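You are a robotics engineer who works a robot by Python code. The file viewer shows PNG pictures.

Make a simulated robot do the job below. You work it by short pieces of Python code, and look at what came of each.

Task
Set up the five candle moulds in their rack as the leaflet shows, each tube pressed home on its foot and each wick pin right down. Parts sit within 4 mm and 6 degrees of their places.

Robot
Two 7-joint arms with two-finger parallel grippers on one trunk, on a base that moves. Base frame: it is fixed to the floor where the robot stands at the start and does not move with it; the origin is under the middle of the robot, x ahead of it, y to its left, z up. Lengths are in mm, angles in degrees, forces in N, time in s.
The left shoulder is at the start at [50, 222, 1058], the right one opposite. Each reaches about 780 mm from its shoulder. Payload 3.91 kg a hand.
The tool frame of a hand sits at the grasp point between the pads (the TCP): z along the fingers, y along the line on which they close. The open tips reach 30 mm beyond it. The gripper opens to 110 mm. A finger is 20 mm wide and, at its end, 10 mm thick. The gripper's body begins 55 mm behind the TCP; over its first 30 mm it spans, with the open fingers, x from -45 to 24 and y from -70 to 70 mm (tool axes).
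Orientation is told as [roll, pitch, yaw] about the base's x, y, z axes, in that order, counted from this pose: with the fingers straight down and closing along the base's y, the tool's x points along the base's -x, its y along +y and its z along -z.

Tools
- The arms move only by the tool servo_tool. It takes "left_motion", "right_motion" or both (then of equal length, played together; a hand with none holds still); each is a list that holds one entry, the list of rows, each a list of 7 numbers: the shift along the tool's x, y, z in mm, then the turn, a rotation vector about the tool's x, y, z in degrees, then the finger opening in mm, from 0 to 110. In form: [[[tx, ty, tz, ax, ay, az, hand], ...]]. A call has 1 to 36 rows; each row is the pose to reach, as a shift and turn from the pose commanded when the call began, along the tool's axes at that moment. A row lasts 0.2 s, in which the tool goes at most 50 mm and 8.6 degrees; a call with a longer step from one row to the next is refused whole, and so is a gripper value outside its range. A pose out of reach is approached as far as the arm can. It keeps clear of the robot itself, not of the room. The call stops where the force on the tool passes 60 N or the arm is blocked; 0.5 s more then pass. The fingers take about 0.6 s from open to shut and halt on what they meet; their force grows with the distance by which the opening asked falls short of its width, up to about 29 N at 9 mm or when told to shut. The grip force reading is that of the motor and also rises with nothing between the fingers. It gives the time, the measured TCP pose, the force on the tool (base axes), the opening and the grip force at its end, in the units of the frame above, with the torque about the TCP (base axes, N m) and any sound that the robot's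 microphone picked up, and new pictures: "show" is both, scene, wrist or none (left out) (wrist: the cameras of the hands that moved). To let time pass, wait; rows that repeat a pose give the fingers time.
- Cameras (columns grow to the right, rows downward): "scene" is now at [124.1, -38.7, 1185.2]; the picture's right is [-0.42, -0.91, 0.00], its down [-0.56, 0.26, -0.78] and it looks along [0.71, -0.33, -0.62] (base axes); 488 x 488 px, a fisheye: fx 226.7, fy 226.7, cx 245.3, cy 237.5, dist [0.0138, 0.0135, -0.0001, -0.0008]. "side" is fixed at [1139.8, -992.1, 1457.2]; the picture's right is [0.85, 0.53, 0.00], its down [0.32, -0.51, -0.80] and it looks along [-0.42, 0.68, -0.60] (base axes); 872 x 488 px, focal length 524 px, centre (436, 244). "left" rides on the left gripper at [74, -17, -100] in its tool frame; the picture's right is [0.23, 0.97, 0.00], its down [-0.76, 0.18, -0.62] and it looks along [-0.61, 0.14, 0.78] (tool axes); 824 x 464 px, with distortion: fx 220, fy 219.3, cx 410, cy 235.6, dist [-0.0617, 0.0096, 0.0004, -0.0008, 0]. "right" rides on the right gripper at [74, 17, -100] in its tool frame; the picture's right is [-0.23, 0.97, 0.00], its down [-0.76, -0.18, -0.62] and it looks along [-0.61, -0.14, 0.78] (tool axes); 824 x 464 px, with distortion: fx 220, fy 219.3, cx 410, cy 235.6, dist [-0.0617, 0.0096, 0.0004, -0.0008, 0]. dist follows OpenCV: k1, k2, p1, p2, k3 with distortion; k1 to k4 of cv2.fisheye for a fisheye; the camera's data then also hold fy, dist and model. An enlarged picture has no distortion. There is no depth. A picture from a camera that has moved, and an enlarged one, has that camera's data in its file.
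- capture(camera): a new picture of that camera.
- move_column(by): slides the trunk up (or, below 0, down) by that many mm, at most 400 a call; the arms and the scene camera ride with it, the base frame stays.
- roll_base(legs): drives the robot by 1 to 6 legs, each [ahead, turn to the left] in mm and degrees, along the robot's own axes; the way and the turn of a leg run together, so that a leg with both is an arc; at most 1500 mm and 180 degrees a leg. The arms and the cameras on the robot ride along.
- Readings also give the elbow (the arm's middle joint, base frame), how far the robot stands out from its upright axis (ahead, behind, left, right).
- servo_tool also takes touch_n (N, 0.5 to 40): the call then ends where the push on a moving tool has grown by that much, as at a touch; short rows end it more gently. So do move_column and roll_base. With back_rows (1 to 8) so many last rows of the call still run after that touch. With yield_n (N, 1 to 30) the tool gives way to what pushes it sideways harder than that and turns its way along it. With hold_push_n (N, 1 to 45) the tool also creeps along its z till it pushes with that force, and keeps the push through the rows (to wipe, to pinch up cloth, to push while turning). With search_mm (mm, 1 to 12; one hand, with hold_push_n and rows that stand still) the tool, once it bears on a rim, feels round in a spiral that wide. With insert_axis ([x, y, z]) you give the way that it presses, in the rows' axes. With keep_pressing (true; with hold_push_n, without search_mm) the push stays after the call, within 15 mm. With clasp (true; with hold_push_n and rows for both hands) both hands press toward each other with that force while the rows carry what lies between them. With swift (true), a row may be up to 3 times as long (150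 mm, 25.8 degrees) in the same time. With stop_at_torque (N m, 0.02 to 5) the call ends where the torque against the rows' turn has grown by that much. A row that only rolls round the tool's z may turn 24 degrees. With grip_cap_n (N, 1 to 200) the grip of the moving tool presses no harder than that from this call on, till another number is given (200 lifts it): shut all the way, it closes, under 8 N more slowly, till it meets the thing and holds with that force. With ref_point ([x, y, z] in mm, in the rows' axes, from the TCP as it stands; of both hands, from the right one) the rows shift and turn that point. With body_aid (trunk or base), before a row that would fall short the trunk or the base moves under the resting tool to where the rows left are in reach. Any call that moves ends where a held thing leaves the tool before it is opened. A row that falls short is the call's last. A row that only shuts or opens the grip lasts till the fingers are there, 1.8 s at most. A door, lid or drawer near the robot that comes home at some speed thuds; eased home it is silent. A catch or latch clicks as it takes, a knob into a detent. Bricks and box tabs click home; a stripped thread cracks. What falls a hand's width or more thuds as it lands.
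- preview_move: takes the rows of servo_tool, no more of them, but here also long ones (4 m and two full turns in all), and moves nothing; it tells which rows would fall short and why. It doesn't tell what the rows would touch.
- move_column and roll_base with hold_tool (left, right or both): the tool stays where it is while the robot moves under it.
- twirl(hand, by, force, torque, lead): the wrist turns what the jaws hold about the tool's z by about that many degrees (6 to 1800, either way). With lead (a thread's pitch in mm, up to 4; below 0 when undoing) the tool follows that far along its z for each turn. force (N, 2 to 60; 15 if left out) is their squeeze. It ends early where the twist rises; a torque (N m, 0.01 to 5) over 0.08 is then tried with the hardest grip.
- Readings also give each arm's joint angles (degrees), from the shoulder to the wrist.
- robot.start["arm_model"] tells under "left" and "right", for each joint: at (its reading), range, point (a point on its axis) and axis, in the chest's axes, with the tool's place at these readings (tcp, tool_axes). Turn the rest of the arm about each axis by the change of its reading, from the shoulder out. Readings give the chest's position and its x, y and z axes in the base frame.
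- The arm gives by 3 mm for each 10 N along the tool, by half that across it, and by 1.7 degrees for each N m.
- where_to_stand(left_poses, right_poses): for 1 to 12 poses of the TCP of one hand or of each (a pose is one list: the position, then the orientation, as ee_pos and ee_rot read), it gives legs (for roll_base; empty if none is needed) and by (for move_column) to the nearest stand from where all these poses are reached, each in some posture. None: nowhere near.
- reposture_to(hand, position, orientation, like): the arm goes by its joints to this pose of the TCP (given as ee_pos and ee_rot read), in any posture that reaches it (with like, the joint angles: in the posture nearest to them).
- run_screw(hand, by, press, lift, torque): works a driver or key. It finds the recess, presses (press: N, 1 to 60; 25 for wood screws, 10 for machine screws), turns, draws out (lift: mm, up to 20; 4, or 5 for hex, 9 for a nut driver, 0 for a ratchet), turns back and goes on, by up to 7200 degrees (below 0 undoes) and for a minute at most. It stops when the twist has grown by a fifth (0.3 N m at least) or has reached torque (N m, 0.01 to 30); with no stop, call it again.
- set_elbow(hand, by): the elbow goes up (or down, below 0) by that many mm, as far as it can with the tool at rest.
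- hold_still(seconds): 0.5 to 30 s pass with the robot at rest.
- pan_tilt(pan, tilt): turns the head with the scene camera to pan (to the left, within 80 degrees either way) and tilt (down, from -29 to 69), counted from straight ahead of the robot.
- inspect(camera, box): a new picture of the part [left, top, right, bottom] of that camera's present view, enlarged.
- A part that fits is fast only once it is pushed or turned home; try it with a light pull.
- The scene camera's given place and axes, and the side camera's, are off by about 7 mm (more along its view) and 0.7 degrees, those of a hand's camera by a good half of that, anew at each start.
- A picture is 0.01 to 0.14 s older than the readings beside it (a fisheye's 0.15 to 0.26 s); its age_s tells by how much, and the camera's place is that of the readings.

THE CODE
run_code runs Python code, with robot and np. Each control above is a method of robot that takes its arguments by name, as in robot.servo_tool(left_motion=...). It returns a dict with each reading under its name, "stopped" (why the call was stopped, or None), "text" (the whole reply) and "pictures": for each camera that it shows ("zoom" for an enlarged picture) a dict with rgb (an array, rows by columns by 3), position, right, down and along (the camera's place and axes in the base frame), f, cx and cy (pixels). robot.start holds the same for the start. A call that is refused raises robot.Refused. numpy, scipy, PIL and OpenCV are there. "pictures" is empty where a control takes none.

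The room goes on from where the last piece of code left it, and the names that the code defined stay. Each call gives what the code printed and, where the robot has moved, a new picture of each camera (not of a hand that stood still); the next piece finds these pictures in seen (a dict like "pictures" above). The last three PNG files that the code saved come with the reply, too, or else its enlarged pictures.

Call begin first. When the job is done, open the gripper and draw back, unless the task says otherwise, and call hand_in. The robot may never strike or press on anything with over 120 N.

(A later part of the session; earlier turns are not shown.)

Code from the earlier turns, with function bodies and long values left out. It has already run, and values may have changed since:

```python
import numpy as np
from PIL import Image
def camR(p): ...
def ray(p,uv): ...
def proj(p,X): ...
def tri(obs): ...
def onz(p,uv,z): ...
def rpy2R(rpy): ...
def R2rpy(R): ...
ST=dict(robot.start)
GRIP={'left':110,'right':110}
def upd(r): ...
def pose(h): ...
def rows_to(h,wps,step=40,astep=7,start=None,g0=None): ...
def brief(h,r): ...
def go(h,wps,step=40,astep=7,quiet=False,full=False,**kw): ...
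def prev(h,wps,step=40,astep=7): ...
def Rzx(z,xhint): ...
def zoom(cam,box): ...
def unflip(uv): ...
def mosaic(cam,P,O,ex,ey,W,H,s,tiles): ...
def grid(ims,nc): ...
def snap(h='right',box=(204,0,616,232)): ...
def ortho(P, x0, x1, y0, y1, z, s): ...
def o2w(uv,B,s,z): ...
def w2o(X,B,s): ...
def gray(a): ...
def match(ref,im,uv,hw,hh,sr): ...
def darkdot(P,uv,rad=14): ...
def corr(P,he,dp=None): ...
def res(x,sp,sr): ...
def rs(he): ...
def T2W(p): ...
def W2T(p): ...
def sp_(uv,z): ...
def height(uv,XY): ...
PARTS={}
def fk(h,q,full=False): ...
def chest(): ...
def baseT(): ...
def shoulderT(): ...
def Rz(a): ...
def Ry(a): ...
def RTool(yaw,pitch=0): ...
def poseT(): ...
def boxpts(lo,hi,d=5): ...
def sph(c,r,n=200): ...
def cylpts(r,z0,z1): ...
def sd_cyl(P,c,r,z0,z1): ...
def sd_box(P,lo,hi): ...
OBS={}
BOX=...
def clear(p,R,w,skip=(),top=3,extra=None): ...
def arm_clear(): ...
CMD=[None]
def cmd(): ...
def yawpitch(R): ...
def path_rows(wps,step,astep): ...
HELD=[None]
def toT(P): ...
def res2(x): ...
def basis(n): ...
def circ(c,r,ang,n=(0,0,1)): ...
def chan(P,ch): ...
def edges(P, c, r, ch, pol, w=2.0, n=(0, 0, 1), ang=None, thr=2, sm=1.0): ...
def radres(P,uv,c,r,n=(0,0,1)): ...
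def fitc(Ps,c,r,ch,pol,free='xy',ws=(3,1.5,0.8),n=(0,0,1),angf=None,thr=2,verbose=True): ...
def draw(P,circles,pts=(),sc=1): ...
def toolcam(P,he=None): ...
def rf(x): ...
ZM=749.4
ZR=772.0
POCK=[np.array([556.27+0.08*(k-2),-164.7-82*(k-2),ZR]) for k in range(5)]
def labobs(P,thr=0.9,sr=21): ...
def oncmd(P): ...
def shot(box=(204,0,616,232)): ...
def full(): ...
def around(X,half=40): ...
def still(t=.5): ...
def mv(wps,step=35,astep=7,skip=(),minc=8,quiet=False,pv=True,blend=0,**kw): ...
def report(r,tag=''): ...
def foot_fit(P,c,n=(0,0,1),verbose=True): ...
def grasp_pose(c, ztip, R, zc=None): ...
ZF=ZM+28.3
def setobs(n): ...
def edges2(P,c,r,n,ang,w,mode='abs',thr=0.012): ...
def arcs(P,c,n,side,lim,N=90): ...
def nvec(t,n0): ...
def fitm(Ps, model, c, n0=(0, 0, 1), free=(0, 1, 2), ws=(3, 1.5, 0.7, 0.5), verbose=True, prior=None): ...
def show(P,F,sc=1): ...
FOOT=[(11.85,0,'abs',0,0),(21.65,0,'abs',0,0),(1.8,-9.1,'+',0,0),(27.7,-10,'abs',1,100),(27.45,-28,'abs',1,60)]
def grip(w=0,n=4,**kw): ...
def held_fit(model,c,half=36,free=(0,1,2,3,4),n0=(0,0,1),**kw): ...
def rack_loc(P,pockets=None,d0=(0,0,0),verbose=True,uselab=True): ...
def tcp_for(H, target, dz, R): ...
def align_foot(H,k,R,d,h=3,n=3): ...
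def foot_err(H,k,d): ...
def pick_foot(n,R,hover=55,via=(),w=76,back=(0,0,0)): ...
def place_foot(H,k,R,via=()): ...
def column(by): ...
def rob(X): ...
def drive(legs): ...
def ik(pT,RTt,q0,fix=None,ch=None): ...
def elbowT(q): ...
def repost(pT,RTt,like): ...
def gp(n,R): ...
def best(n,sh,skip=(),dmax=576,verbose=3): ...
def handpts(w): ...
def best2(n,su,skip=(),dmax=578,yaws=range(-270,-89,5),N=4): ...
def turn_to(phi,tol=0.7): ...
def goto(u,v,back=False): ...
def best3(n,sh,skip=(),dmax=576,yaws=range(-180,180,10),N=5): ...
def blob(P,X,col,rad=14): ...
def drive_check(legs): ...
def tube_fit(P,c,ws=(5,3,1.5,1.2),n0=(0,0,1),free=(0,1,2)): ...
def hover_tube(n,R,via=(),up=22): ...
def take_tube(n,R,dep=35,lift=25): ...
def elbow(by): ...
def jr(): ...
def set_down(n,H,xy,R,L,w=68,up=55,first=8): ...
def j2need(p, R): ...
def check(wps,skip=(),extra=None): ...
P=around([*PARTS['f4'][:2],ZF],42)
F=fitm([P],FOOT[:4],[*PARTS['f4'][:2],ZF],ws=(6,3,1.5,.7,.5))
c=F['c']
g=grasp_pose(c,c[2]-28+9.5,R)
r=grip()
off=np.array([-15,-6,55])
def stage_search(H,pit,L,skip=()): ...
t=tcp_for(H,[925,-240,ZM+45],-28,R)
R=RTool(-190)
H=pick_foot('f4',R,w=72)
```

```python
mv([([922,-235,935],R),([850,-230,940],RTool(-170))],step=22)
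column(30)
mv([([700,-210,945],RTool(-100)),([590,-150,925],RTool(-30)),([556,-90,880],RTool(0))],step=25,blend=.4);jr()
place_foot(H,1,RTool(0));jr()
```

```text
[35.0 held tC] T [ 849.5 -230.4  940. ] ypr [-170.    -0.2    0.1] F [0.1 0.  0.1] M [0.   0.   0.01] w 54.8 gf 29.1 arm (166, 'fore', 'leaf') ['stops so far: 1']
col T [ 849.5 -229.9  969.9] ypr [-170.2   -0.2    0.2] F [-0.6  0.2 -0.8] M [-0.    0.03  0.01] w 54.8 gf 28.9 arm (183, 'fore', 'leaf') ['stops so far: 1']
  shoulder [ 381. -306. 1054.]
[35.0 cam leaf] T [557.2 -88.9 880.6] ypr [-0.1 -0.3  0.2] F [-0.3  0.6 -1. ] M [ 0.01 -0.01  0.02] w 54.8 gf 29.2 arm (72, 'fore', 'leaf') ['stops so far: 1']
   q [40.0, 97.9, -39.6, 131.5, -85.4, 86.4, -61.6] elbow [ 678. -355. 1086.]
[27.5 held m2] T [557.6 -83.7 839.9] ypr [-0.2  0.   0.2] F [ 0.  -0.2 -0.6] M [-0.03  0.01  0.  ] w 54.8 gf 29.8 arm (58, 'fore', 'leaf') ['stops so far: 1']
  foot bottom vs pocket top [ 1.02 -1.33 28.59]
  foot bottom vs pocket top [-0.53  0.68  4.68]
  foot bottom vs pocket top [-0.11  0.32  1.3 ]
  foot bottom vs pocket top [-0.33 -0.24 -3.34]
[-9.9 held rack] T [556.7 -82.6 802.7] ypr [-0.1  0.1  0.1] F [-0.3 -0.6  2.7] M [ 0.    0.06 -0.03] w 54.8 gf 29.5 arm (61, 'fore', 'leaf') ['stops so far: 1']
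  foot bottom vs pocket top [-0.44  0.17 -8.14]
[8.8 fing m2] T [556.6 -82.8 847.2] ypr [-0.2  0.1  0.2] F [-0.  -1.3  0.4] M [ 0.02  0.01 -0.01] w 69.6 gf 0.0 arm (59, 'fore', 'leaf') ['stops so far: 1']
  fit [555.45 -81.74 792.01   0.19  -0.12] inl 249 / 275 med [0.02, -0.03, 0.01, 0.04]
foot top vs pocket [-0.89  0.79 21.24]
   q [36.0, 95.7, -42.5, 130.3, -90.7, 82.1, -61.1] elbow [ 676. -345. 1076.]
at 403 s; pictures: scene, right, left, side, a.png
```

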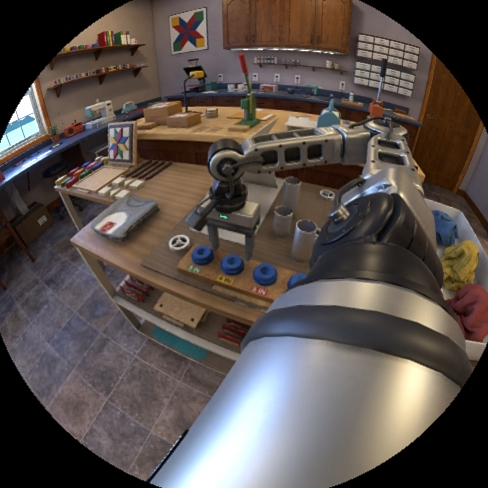

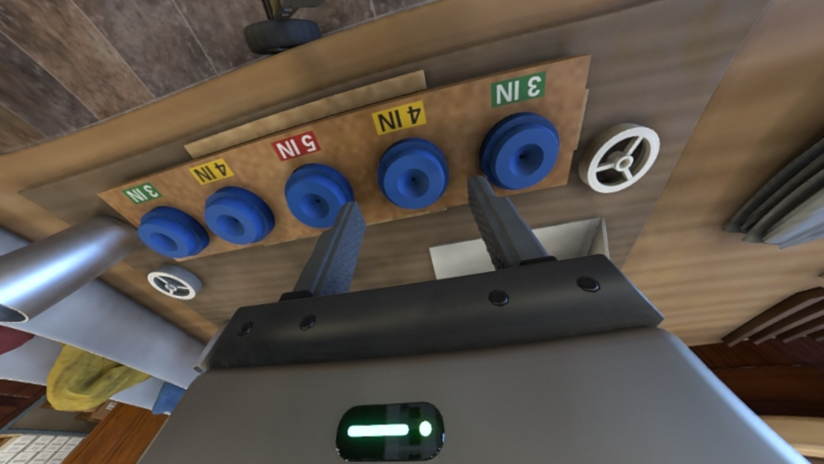

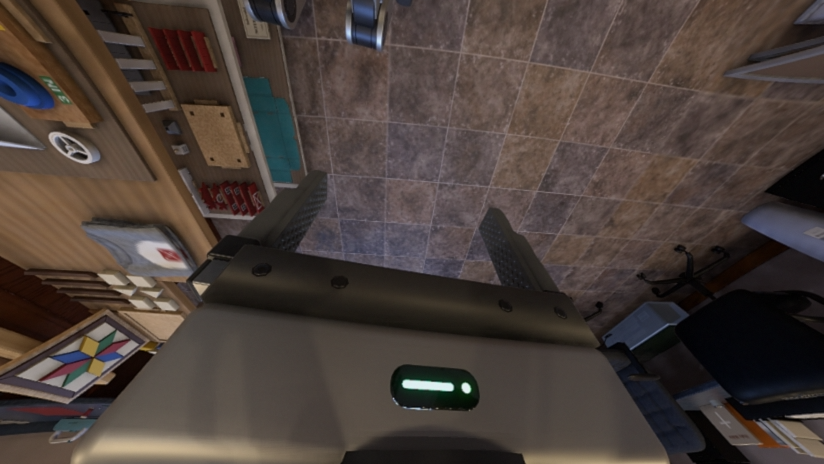

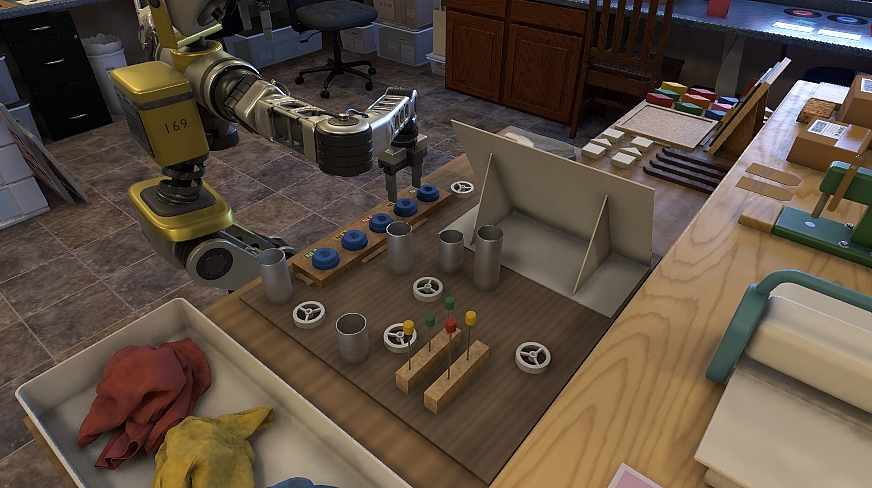

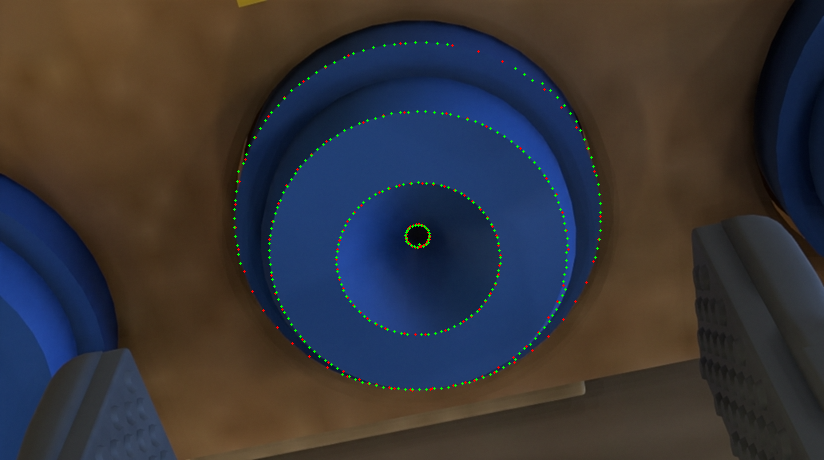

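```python
mv([([570,-130,900],RTool(-10))],step=22)
column(70)
for yaw in(-60,-90,-120,-150,-180,0,30): R=RTool(yaw);print(yaw,clear(grasp_pose(PARTS['tB'],ZM+76-42,R),R,66,('tB',),2))
R=RTool(-20)
c=hover_tube('tB',R,via=[([700,-170,940],R)]);jr()
```

```text
[33.8 fing m2] T [ 569.5 -128.   902.5] ypr [-10.    0.1   0.3] F [ 0.3 -0.4 -0.4] M [ 0.   -0.02  0.  ] w 69.6 gf 0.1 arm (92, 'fore', 'leaf') ['stops so far: 1']
col T [ 569.  -127.4  970.1] ypr [-9.9  0.   0.1] F [-0.3 -0.3 -0.3] M [-0.03 -0.02 -0.03] w 69.6 gf 0.0 arm (136, 'fore', 'leaf') ['stops so far: 1']
  shoulder [ 381. -304. 1124.]
-60 [(5.8, 'body', 'tC'), (15.1, 'cam', 'leaf')]
-90 [(9.7, 'body', 'tC'), (12.6, 'cam', 'leaf')]
-120 [(5.3, 'body', 'tC'), (18.7, 'fing', 'tC')]
-150 [(19.8, 'cam', 'tC'), (28.7, 'body', 'tC')]
-180 [(19.5, 'cam', 'tC'), (28.8, 'fing', 'w2')]
0 [(21.6, 'box', 'tC'), (28.8, 'fing', 'w2')]
30 [(18.1, 'box', 'tC'), (28.7, 'body', 'tC')]
[21.7 fing tB] T [ 746.6 -151.1  878.8] ypr [-20.    0.1   0. ] F [ 0.7  0.7 -0.2] M [ 0.04  0.03 -0.03] w 65.6 gf 0.1 arm (69, 'fore', 'leaf') ['stops so far: 1']
  fit [ 748.75 -151.38  823.23    0.      0.  ] inl 221 / 240 med [0.01, -0.01]
   q [41.6, 110.6, -68.0, 102.1, -78.6, 63.4, -86.0] elbow [ 655. -394. 1195.]
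at 408 s; pictures: scene, right, left, side, a.png
```

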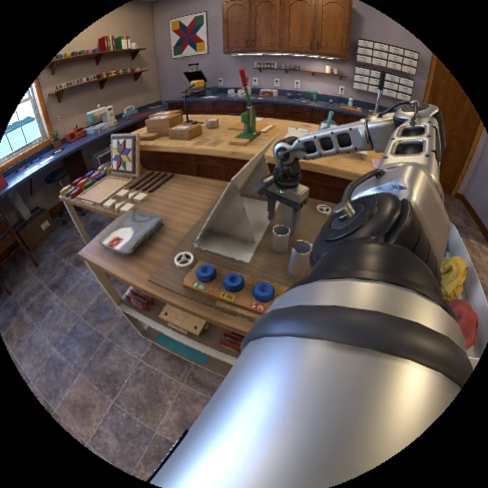

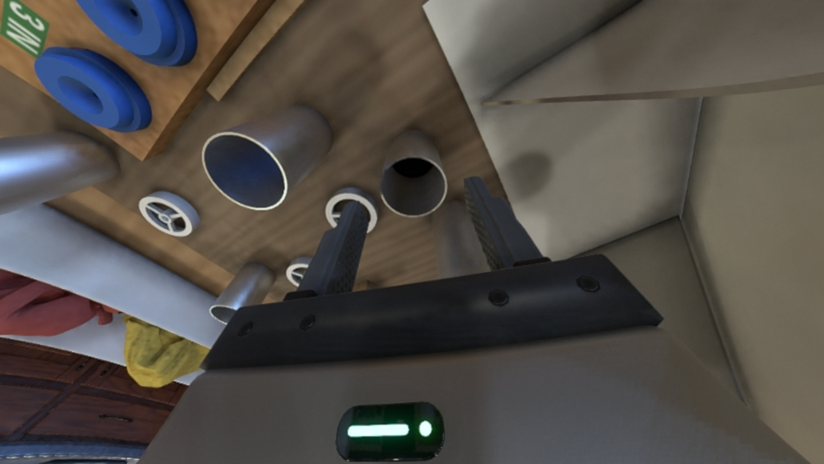

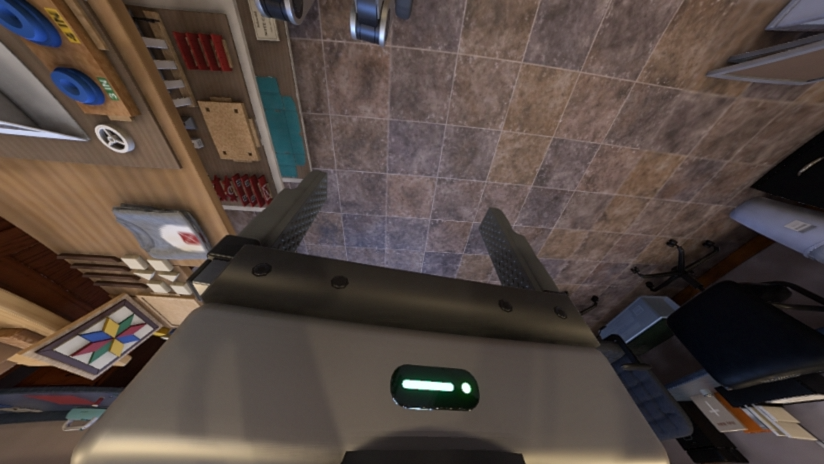

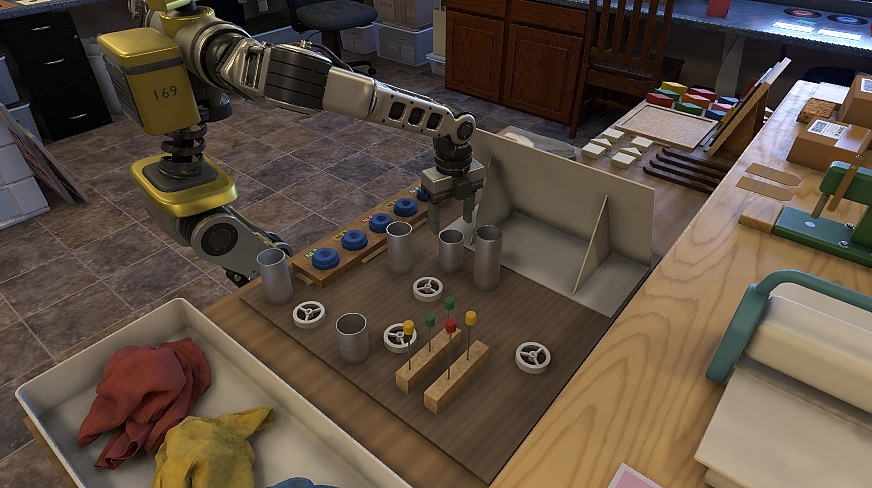

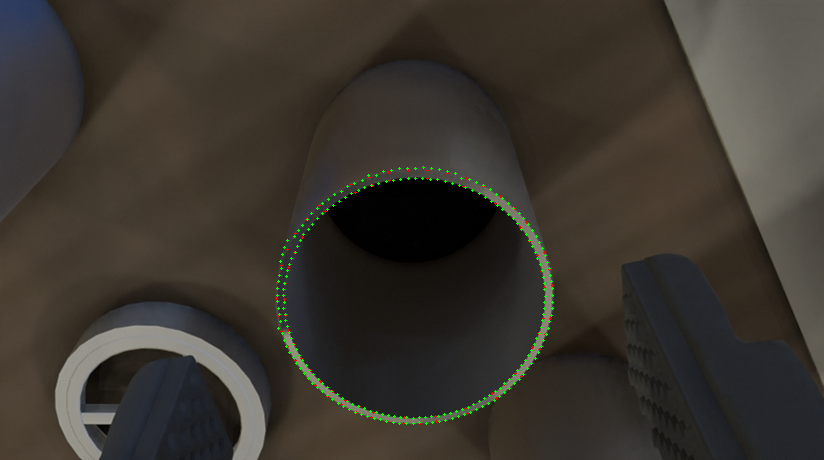

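```python
R=RTool(-10)
H=take_tube('tB',R,dep=40,lift=40);jr()
zc=ZR+21.3
def over_foot(H,k,R,via=()):
    mv(list(via)+[(tcp_for(H,POCK[k]+[44,0,21.3+28],-H['L'],R),R)],step=18,blend=.4,minc=8)
    still();P=around(POCK[k]+[0,0,15],36);F=fitm([P],FOOT[:4],POCK[k]+[0,0,21.3],ws=(4,2,1,.6))
    Pw=shot();d=rack_loc(Pw,pockets=(),verbose=False);rel=F['c']-POCK[k]-d;print('foot rel',rel,'d',d)
    Image.fromarray(grid([show(P,F),Pw['rgb']],2)).save('a.png')
    return F['c'],rel,d
R=RTool(0);z=tcp_for(H,[0,0,zc+30],-H['L'],R)[2]
fc,rel,d=over_foot(H,0,R,via=[([740,-150,z],None),([610,-130,z],R),([585,-60,z],R)]);jr()
```

```text
[7.5 fing tB] T [ 748.1 -153.1  815.9] ypr [-10.2   0.   -0.1] F [ 0.3 -0.1 -0.5] M [-0.01 -0.   -0.04] w 65.6 gf 0.0 arm (58, 'fore', 'leaf') ['stops so far: 1']
[-25.5 fing tB] T [ 748.1 -153.2  815.6] ypr [-10.2   0.   -0.1] F [ 0.6  0.3 -0.2] M [-0.04  0.02 -0.01] w 49.9 gf 29.1 arm (59, 'fore', 'leaf') ['stops so far: 1']
[18.5 box tC] T [ 748.8 -152.1  854.2] ypr [-10.2   0.   -0.2] F [ 0.9  0.2 -1.2] M [ 0.03  0.   -0.03] w 49.9 gf 28.7 arm (60, 'fore', 'leaf') ['stops so far: 1']
  fit [ 747.88 -151.38  863.51    0.      0.  ] inl 217 / 239 med [0.04, -0.09]
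[  0.85  -0.16 -10.28]
   q [39.5, 108.4, -69.7, 100.7, -79.8, 60.0, -95.5] elbow [ 662. -386. 1188.]
[10.1 box leaf] T [601.5  -0.4 886.9] ypr [ 0.1 -0.1  0. ] F [ 0.3 -0.1 -0.8] M [-0.01  0.03 -0.02] w 49.9 gf 28.7 arm (21, 'fore', 'leaf') ['stops so far: 1']
  fit [556.86   0.87 792.89   0.     0.  ] inl 271 / 281 med [0.02, -0.06, 0.03, 0.1]
foot rel [-0.25  0.55 20.9 ] d [ 1.    1.03 -0.01]
   q [45.8, 77.8, -49.3, 108.2, -99.2, 90.0, -70.9] elbow [ 678. -283. 1081.]
at 420 s; pictures: scene, right, side, b.png, a.png
```

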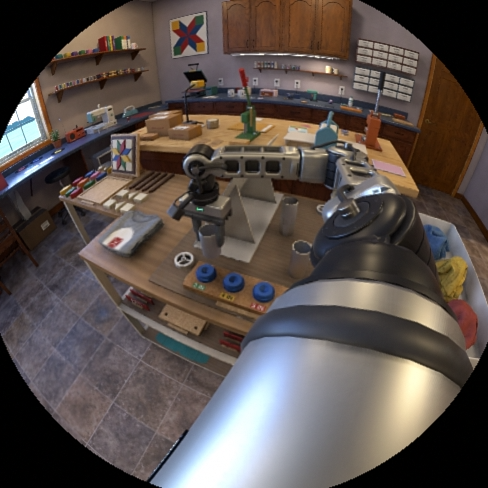

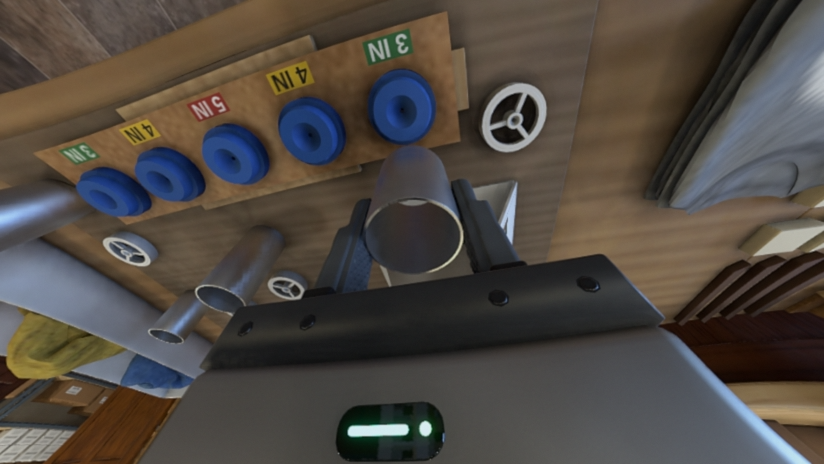

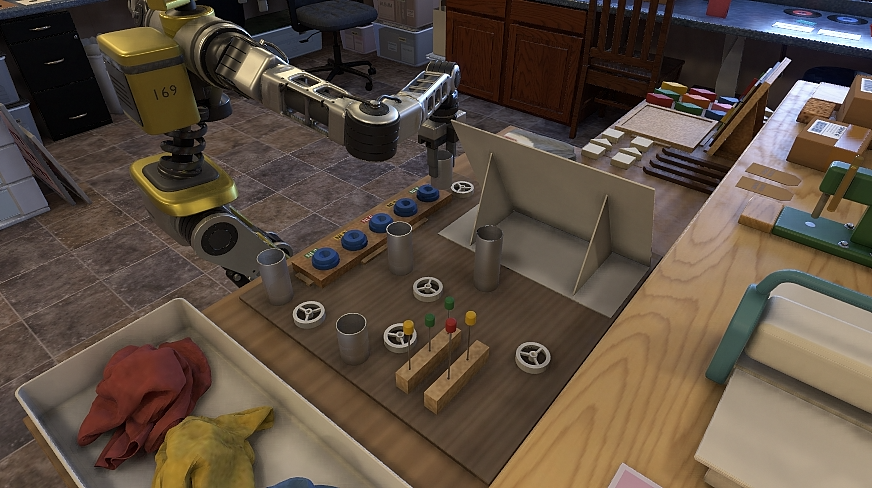

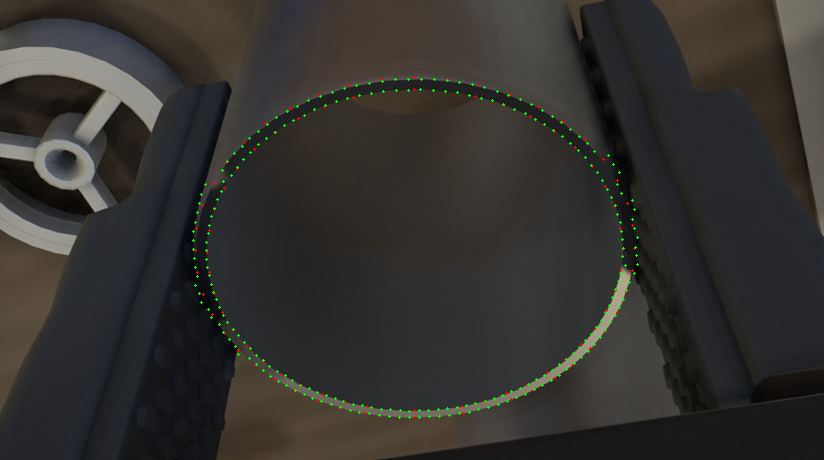

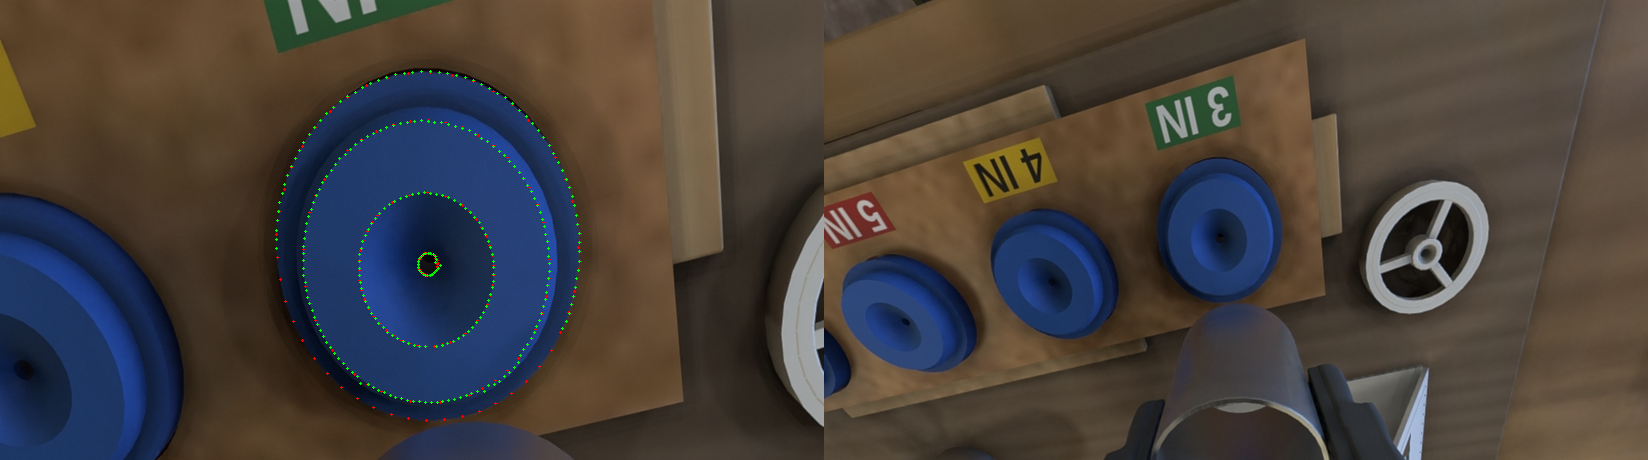

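```python
k=0
mv([(tcp_for(H,fc+[0,0,24],-H['L'],R),R),(tcp_for(H,fc+[0,0,5],-H['L'],R),R)],step=12,minc=2)
def tube_err(H,k,rel,d):
    still();P=shot();d=rack_loc(P,pockets=(),d0=d,verbose=False);p,R=cmd()
    b=p+R@(H['ct']-H['L']*H['nt']);e=b-POCK[k]-d-rel;print('  tube bottom vs foot top',e.round(2));return e,d
e,d=tube_err(H,k,rel,d)
p,_=cmd();b=p+R@(H['ct']-H['L']*H['nt'])
P=around([b,b+[0,0,30]],32)
F=fitm([P],[(25.22,0,'abs',1,70),(23.85,0,'abs',-1,25)],b,free=(0,1,2),ws=(2,1,.6));print(F['c']-b)
Image.fromarray(show(P,F,2)).save('a.png')
```

```text
[4.6 held m0] T [557.9  -0.4 865.1] ypr [ 0.1  0.1 -0.1] F [ 0.3 -0.1 -0.6] M [ 0.01 -0.02  0.03] w 49.9 gf 29.4 arm (31, 'fore', 'leaf') ['stops so far: 1']
  tube bottom vs foot top [0.78 0.14 7.41]
  fit [555.75   1.36 800.3    0.     0.  ] inl 64 / 64 med [-0.0, 0.02]
[-1.1   0.49  2.41]
at 422 s; pictures: scene, right, side, a.png
```

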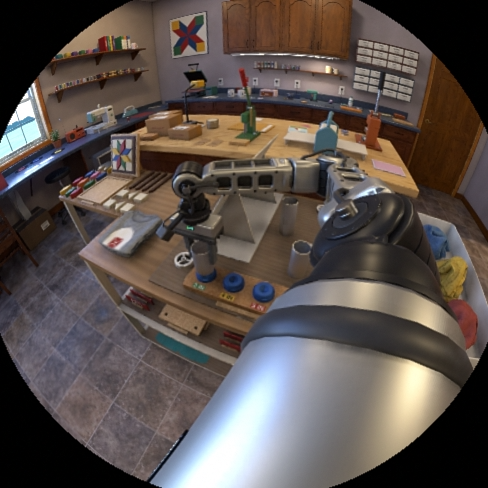

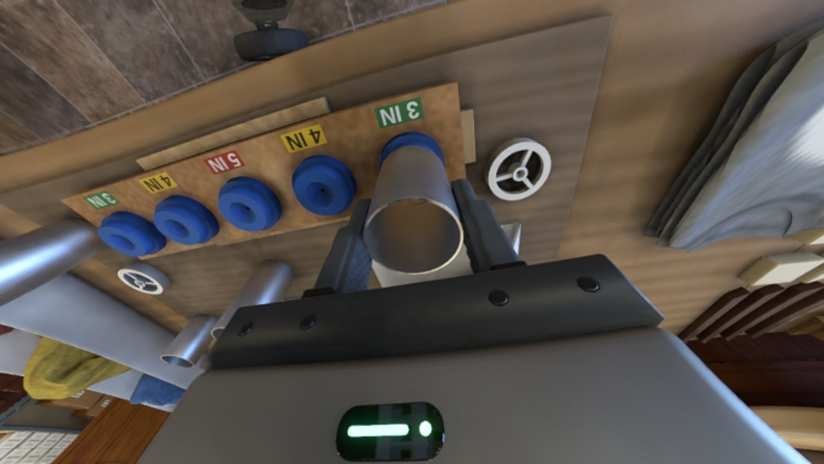

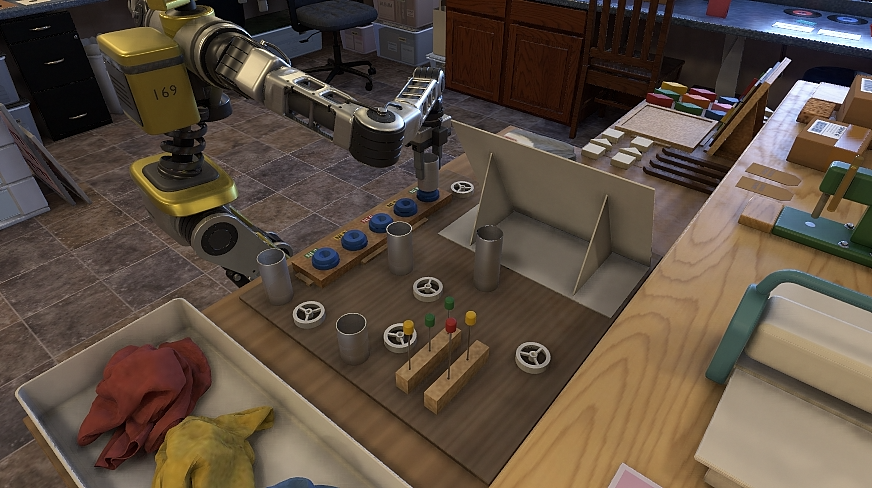

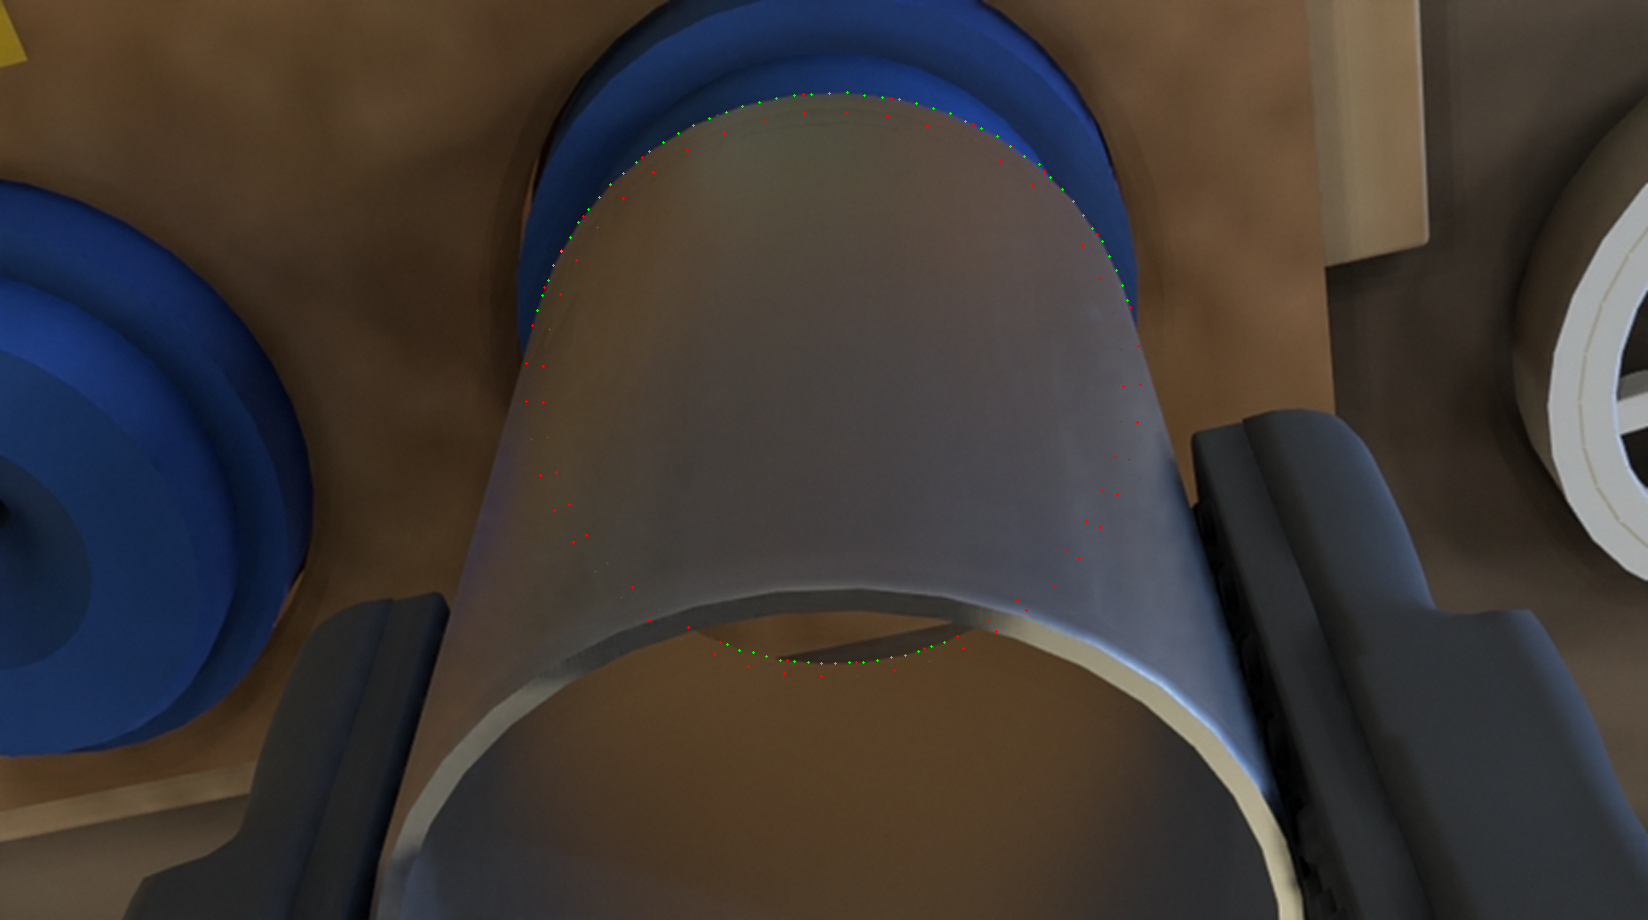

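```python
def set_bottom(H,F):
    p,R=cmd();bt=R.T@(F['c']-p);v=H['ct']-bt;H['L']=np.linalg.norm(v);H['nt']=v/H['L'];print('  tube L',H['L'].round(1),'axis',H['nt'])
set_bottom(H,F)
e,d=tube_err(H,k,rel,d)
mv([(cmd()[0]-e+[0,0,2],None)],step=4,minc=-5,quiet=True);e,d=tube_err(H,k,rel,d)
r=mv([(cmd()[0]-e+[0,0,-13],None)],step=.8,minc=-30,touch_n=6);e,d=tube_err(H,k,rel,d)
```

```text
tube L 73.8 axis [-0.01 -0.01 -1.  ]
  tube bottom vs foot top [-0.21  0.65  9.91]
  tube bottom vs foot top [-0.14  0.63  2.13]
[-3.6 held m0] T [557.   -0.9 846. ] ypr [ 0.1  0.  -0.1] F [-0.6  0.4  1.4] M [-0.03  0.01 -0.01] w 49.9 gf 28.6 arm (26, 'fore', 'leaf') ['heard: snap', 'stops so far: 1', "stopped in row 18 (right hand): the force on the tool changed by as much as was asked; the commanded pose now lies on the row's line, as far along as "]
  tube bottom vs foot top [-0.4  -0.16 -8.37]
at 428 s; pictures: scene, right, side, 674_zoom.png, 678_zoom.png, 682_zoom.png
```

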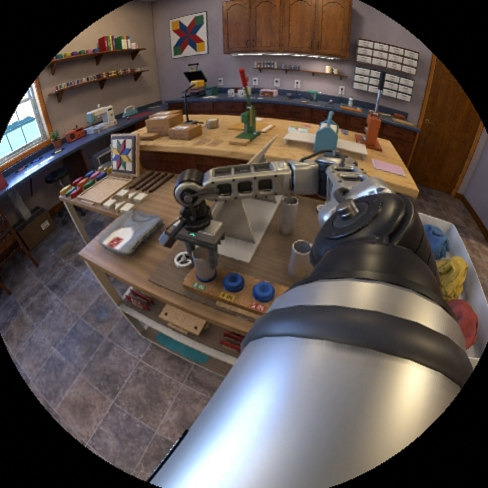

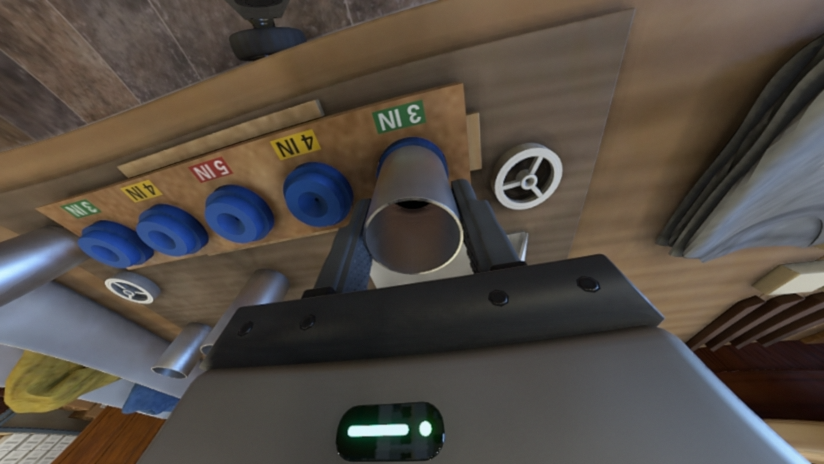

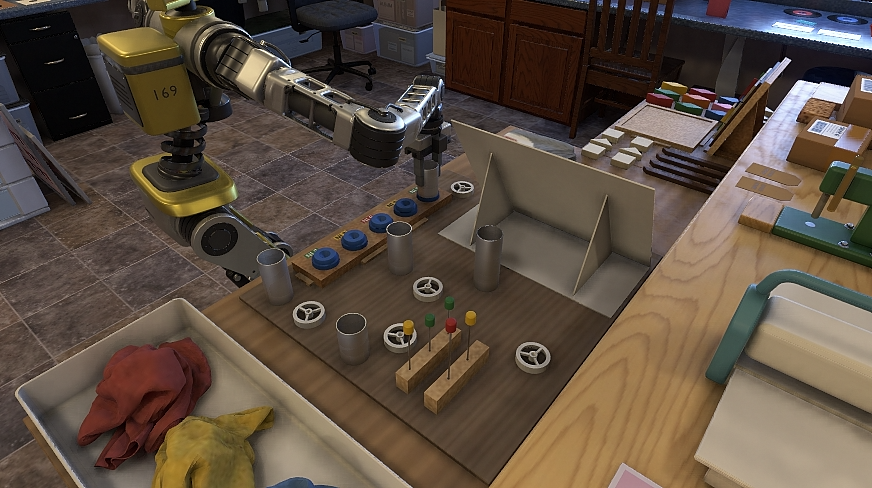

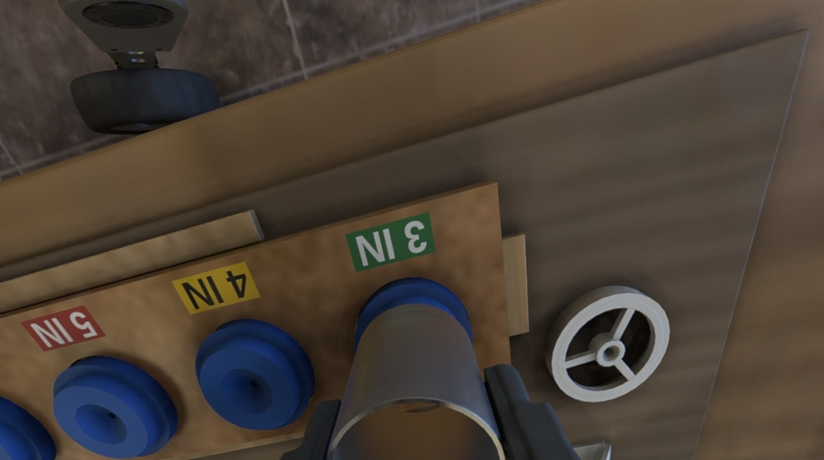

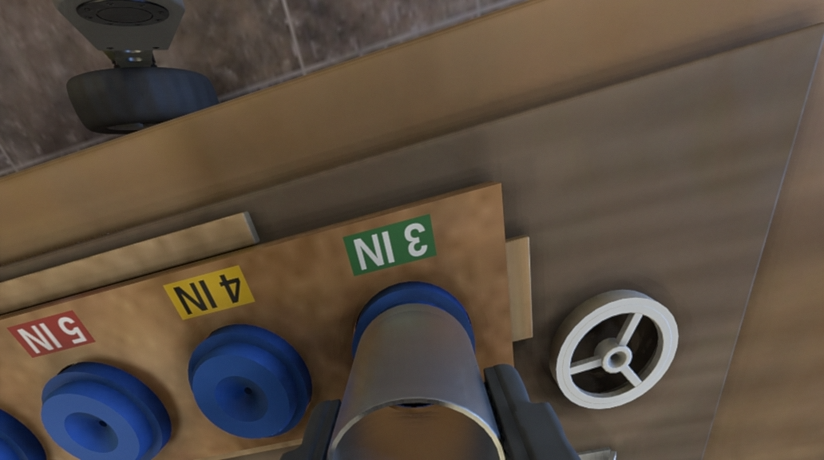

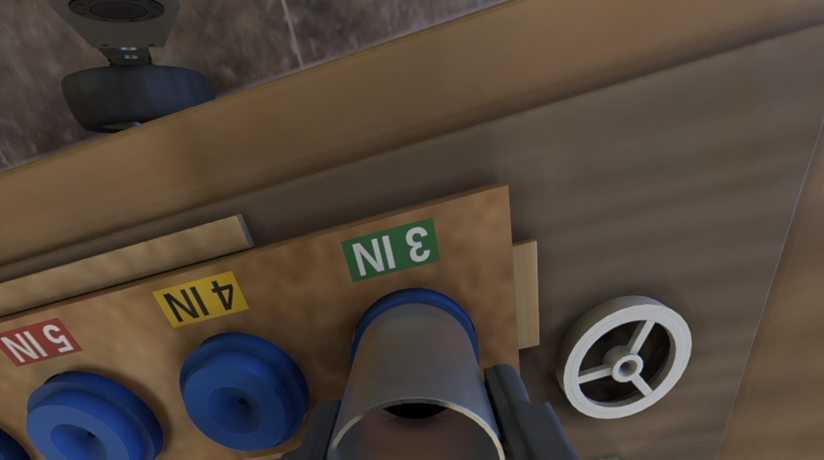

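```python
def press(n=20,rows=8):
    p0=cmd();r=upd(robot.servo_tool(right_motion=[[[0,0,0,0,0,0,GRIP['right']]]*rows],hold_push_n=n));report(r,'press');CMD[0]=None
    pm,Rm=poseT();CMD[0]=(np.array([p0[0][0],p0[0][1],pm[2]]),p0[1]);return r
r=press(20);print(r['text'][-300:])
e,d=tube_err(H,k,rel,d);still();print(ST['right_ft_force'])
def gap_check(H,k,d,rel):
    p,R=cmd();b=p+R@(H['ct']-H['L']*H['nt']);P=around([b,b-[0,0,10]],34)
    Fb=fitm([P],[(25.3,0,'abs',1,70)],b,free=(0,1),ws=(1.5,.8,.6),verbose=False)
    out=[]
    for dz in np.arange(-8,3.1,.25):
        E=edges2(P,Fb['c']+[0,0,dz],27.7,(0,0,1),arcs(P,b,(0,0,1),1,50),.45,'abs');out.append((int((abs(radres(P,E,Fb['c']+[0,0,dz],27.7))<.12).sum()) if len(E) else 0,dz))
    print('  shoulder rel. to tube bottom',sorted(out,reverse=True)[:3]);return P
P1=gap_check(H,k,d,rel)
mv([(cmd()[0]+[0,0,4.5],None)],step=1.5,minc=-30);e,d=tube_err(H,k,rel,d)
P2=gap_check(H,k,d,rel)
sz=zoom('side',(400,165,460,215))
Image.fromarray(grid([P1['rgb'],P2['rgb'],sz['rgb']],2)).save('a.png')
```

```text
press T [556.9  -0.6 845.7] ypr [ 0.1  0.  -0.1] F [ 0.3 -3.1 21.2] M [-0.29 -0.02  0.02] w 49.9 gf 29.3 arm (27, 'fore', 'leaf') ['stops so far: 1']
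 travel left (down, up): [-366.0, 116.0]
robot x, y, heading: [110.2, -338.5, 74.2]
stands out: [435.0, 293.0, 547.0, 569.0]
chest position: [108.9, -341.1, 1123.9]
chest axes: [[0.2696, 0.963, 0.0016], [-0.963, 0.2696, -0.0012], [-0.0015, -0.0012, 1.0]]
head pan, tilt: [-59.9, 42.1]
stops so far: 1
  tube bottom vs foot top [-0.32  0.38 -9.1 ]
[0.1, -2.7, 20.5]
  shoulder rel. to tube bottom [(24, np.float64(-1.0)), (22, np.float64(-0.75)), (20, np.float64(-1.25))]
[-3.6 held m0] T [557.    0.7 847.7] ypr [ 0.1  0.1 -0.2] F [-0.1 -2.  10. ] M [-0.1  -0.02  0.03] w 49.9 gf 29.0 arm (27, 'fore', 'leaf') ['stops so far: 1']
  tube bottom vs foot top [-0.35  0.49 -9.12]
  shoulder rel. to tube bottom [(25, np.float64(-1.0)), (22, np.float64(-0.75)), (21, np.float64(-1.25))]
at 433 s; pictures: scene, side, a.png
```

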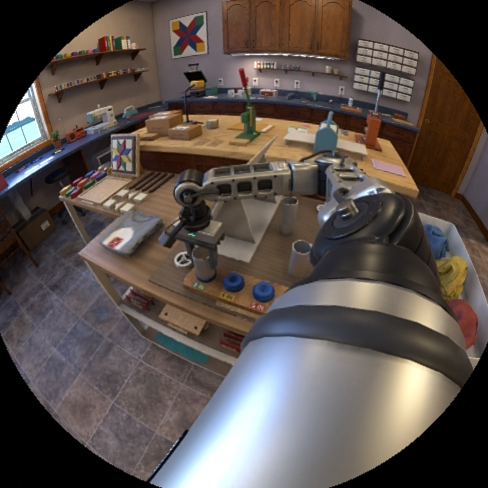

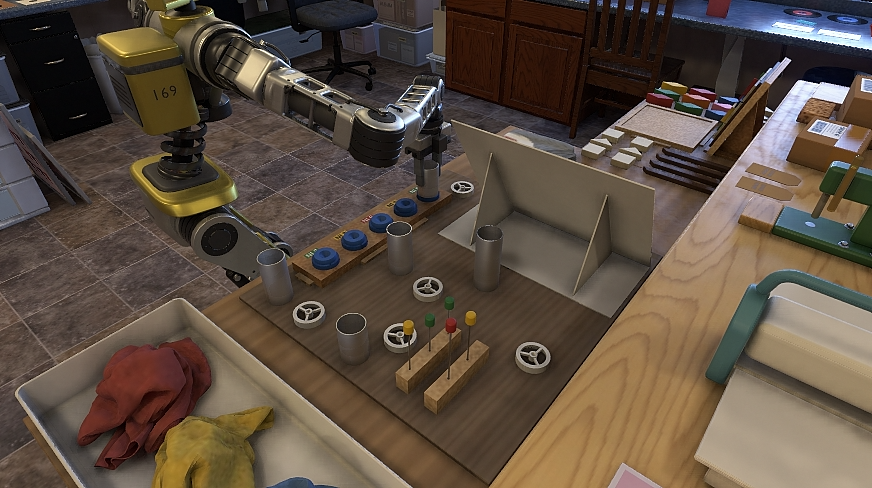

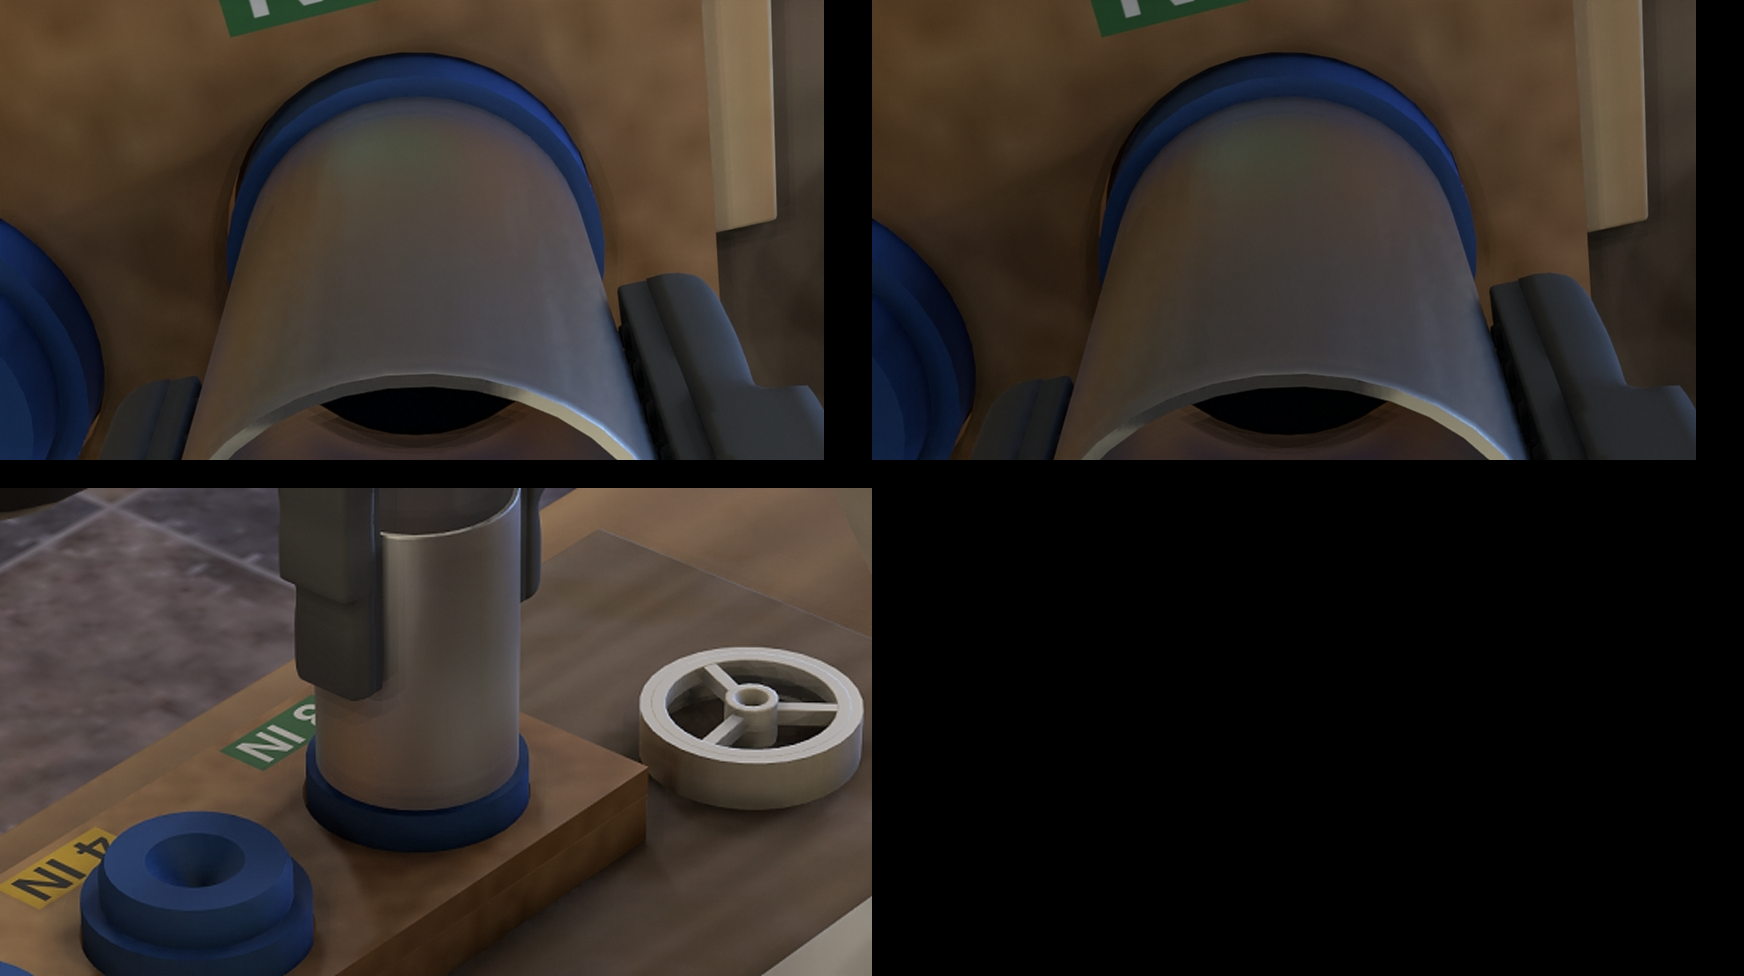

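```python
def resync():
    p0=cmd();pm,Rm=poseT();CMD[0]=(np.array([p0[0][0],p0[0][1],pm[2]]),p0[1])
def unload(lim=1.5):
    for i in range(4):
        fz=still()['right_ft_force'][2]
        if fz<lim: break
        mv([(cmd()[0]+[0,0,min(8,fz*.38)],None)],step=2,minc=-30,quiet=True)
    resync();print('  unloaded',fz)
unload()
mv([(cmd()[0]+[0,0,4],None)],step=1.5,minc=-30);e,d=tube_err(H,k,rel,d);print(still()['right_ft_force'])
P2=gap_check(H,k,d,rel);sz=zoom('side',(400,165,460,215))
r=mv([(cmd()[0]+[0,0,-9],None)],step=.8,minc=-30,touch_n=4);e,d=tube_err(H,k,rel,d)
Image.fromarray(grid([P2['rgb'],sz['rgb']],2)).save('a.png')
```

```text
unloaded -1.2
[-2.9 held m0] T [558.    0.7 850.1] ypr [ 0.2  0.3 -0.1] F [ 0.1  0.4 -1.7] M [ 0.01 -0.02 -0.01] w 49.9 gf 28.6 arm (28, 'fore', 'leaf') ['stops so far: 1']
  tube bottom vs foot top [-0.24  0.02 -5.38]
[0.1, 0.4, -1.0]
  shoulder rel. to tube bottom [(23, np.float64(-0.75)), (23, np.float64(-1.0)), (23, np.float64(-1.25))]
[-2.9 held m0] T [557.6   0.5 846.3] ypr [ 0.2  0.2 -0.1] F [-0.8 -0.5  0.3] M [ 0.03 -0.03  0.  ] w 49.9 gf 28.8 arm (27, 'fore', 'leaf') ['stops so far: 1', "stopped in row 9 (right hand): the force on the tool changed by as much as was asked; the commanded pose now lies on the row's line, as far along as t"]
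  tube bottom vs foot top [-0.16  0.11 -9.2 ]
at 441 s; pictures: scene, side, a.png
```

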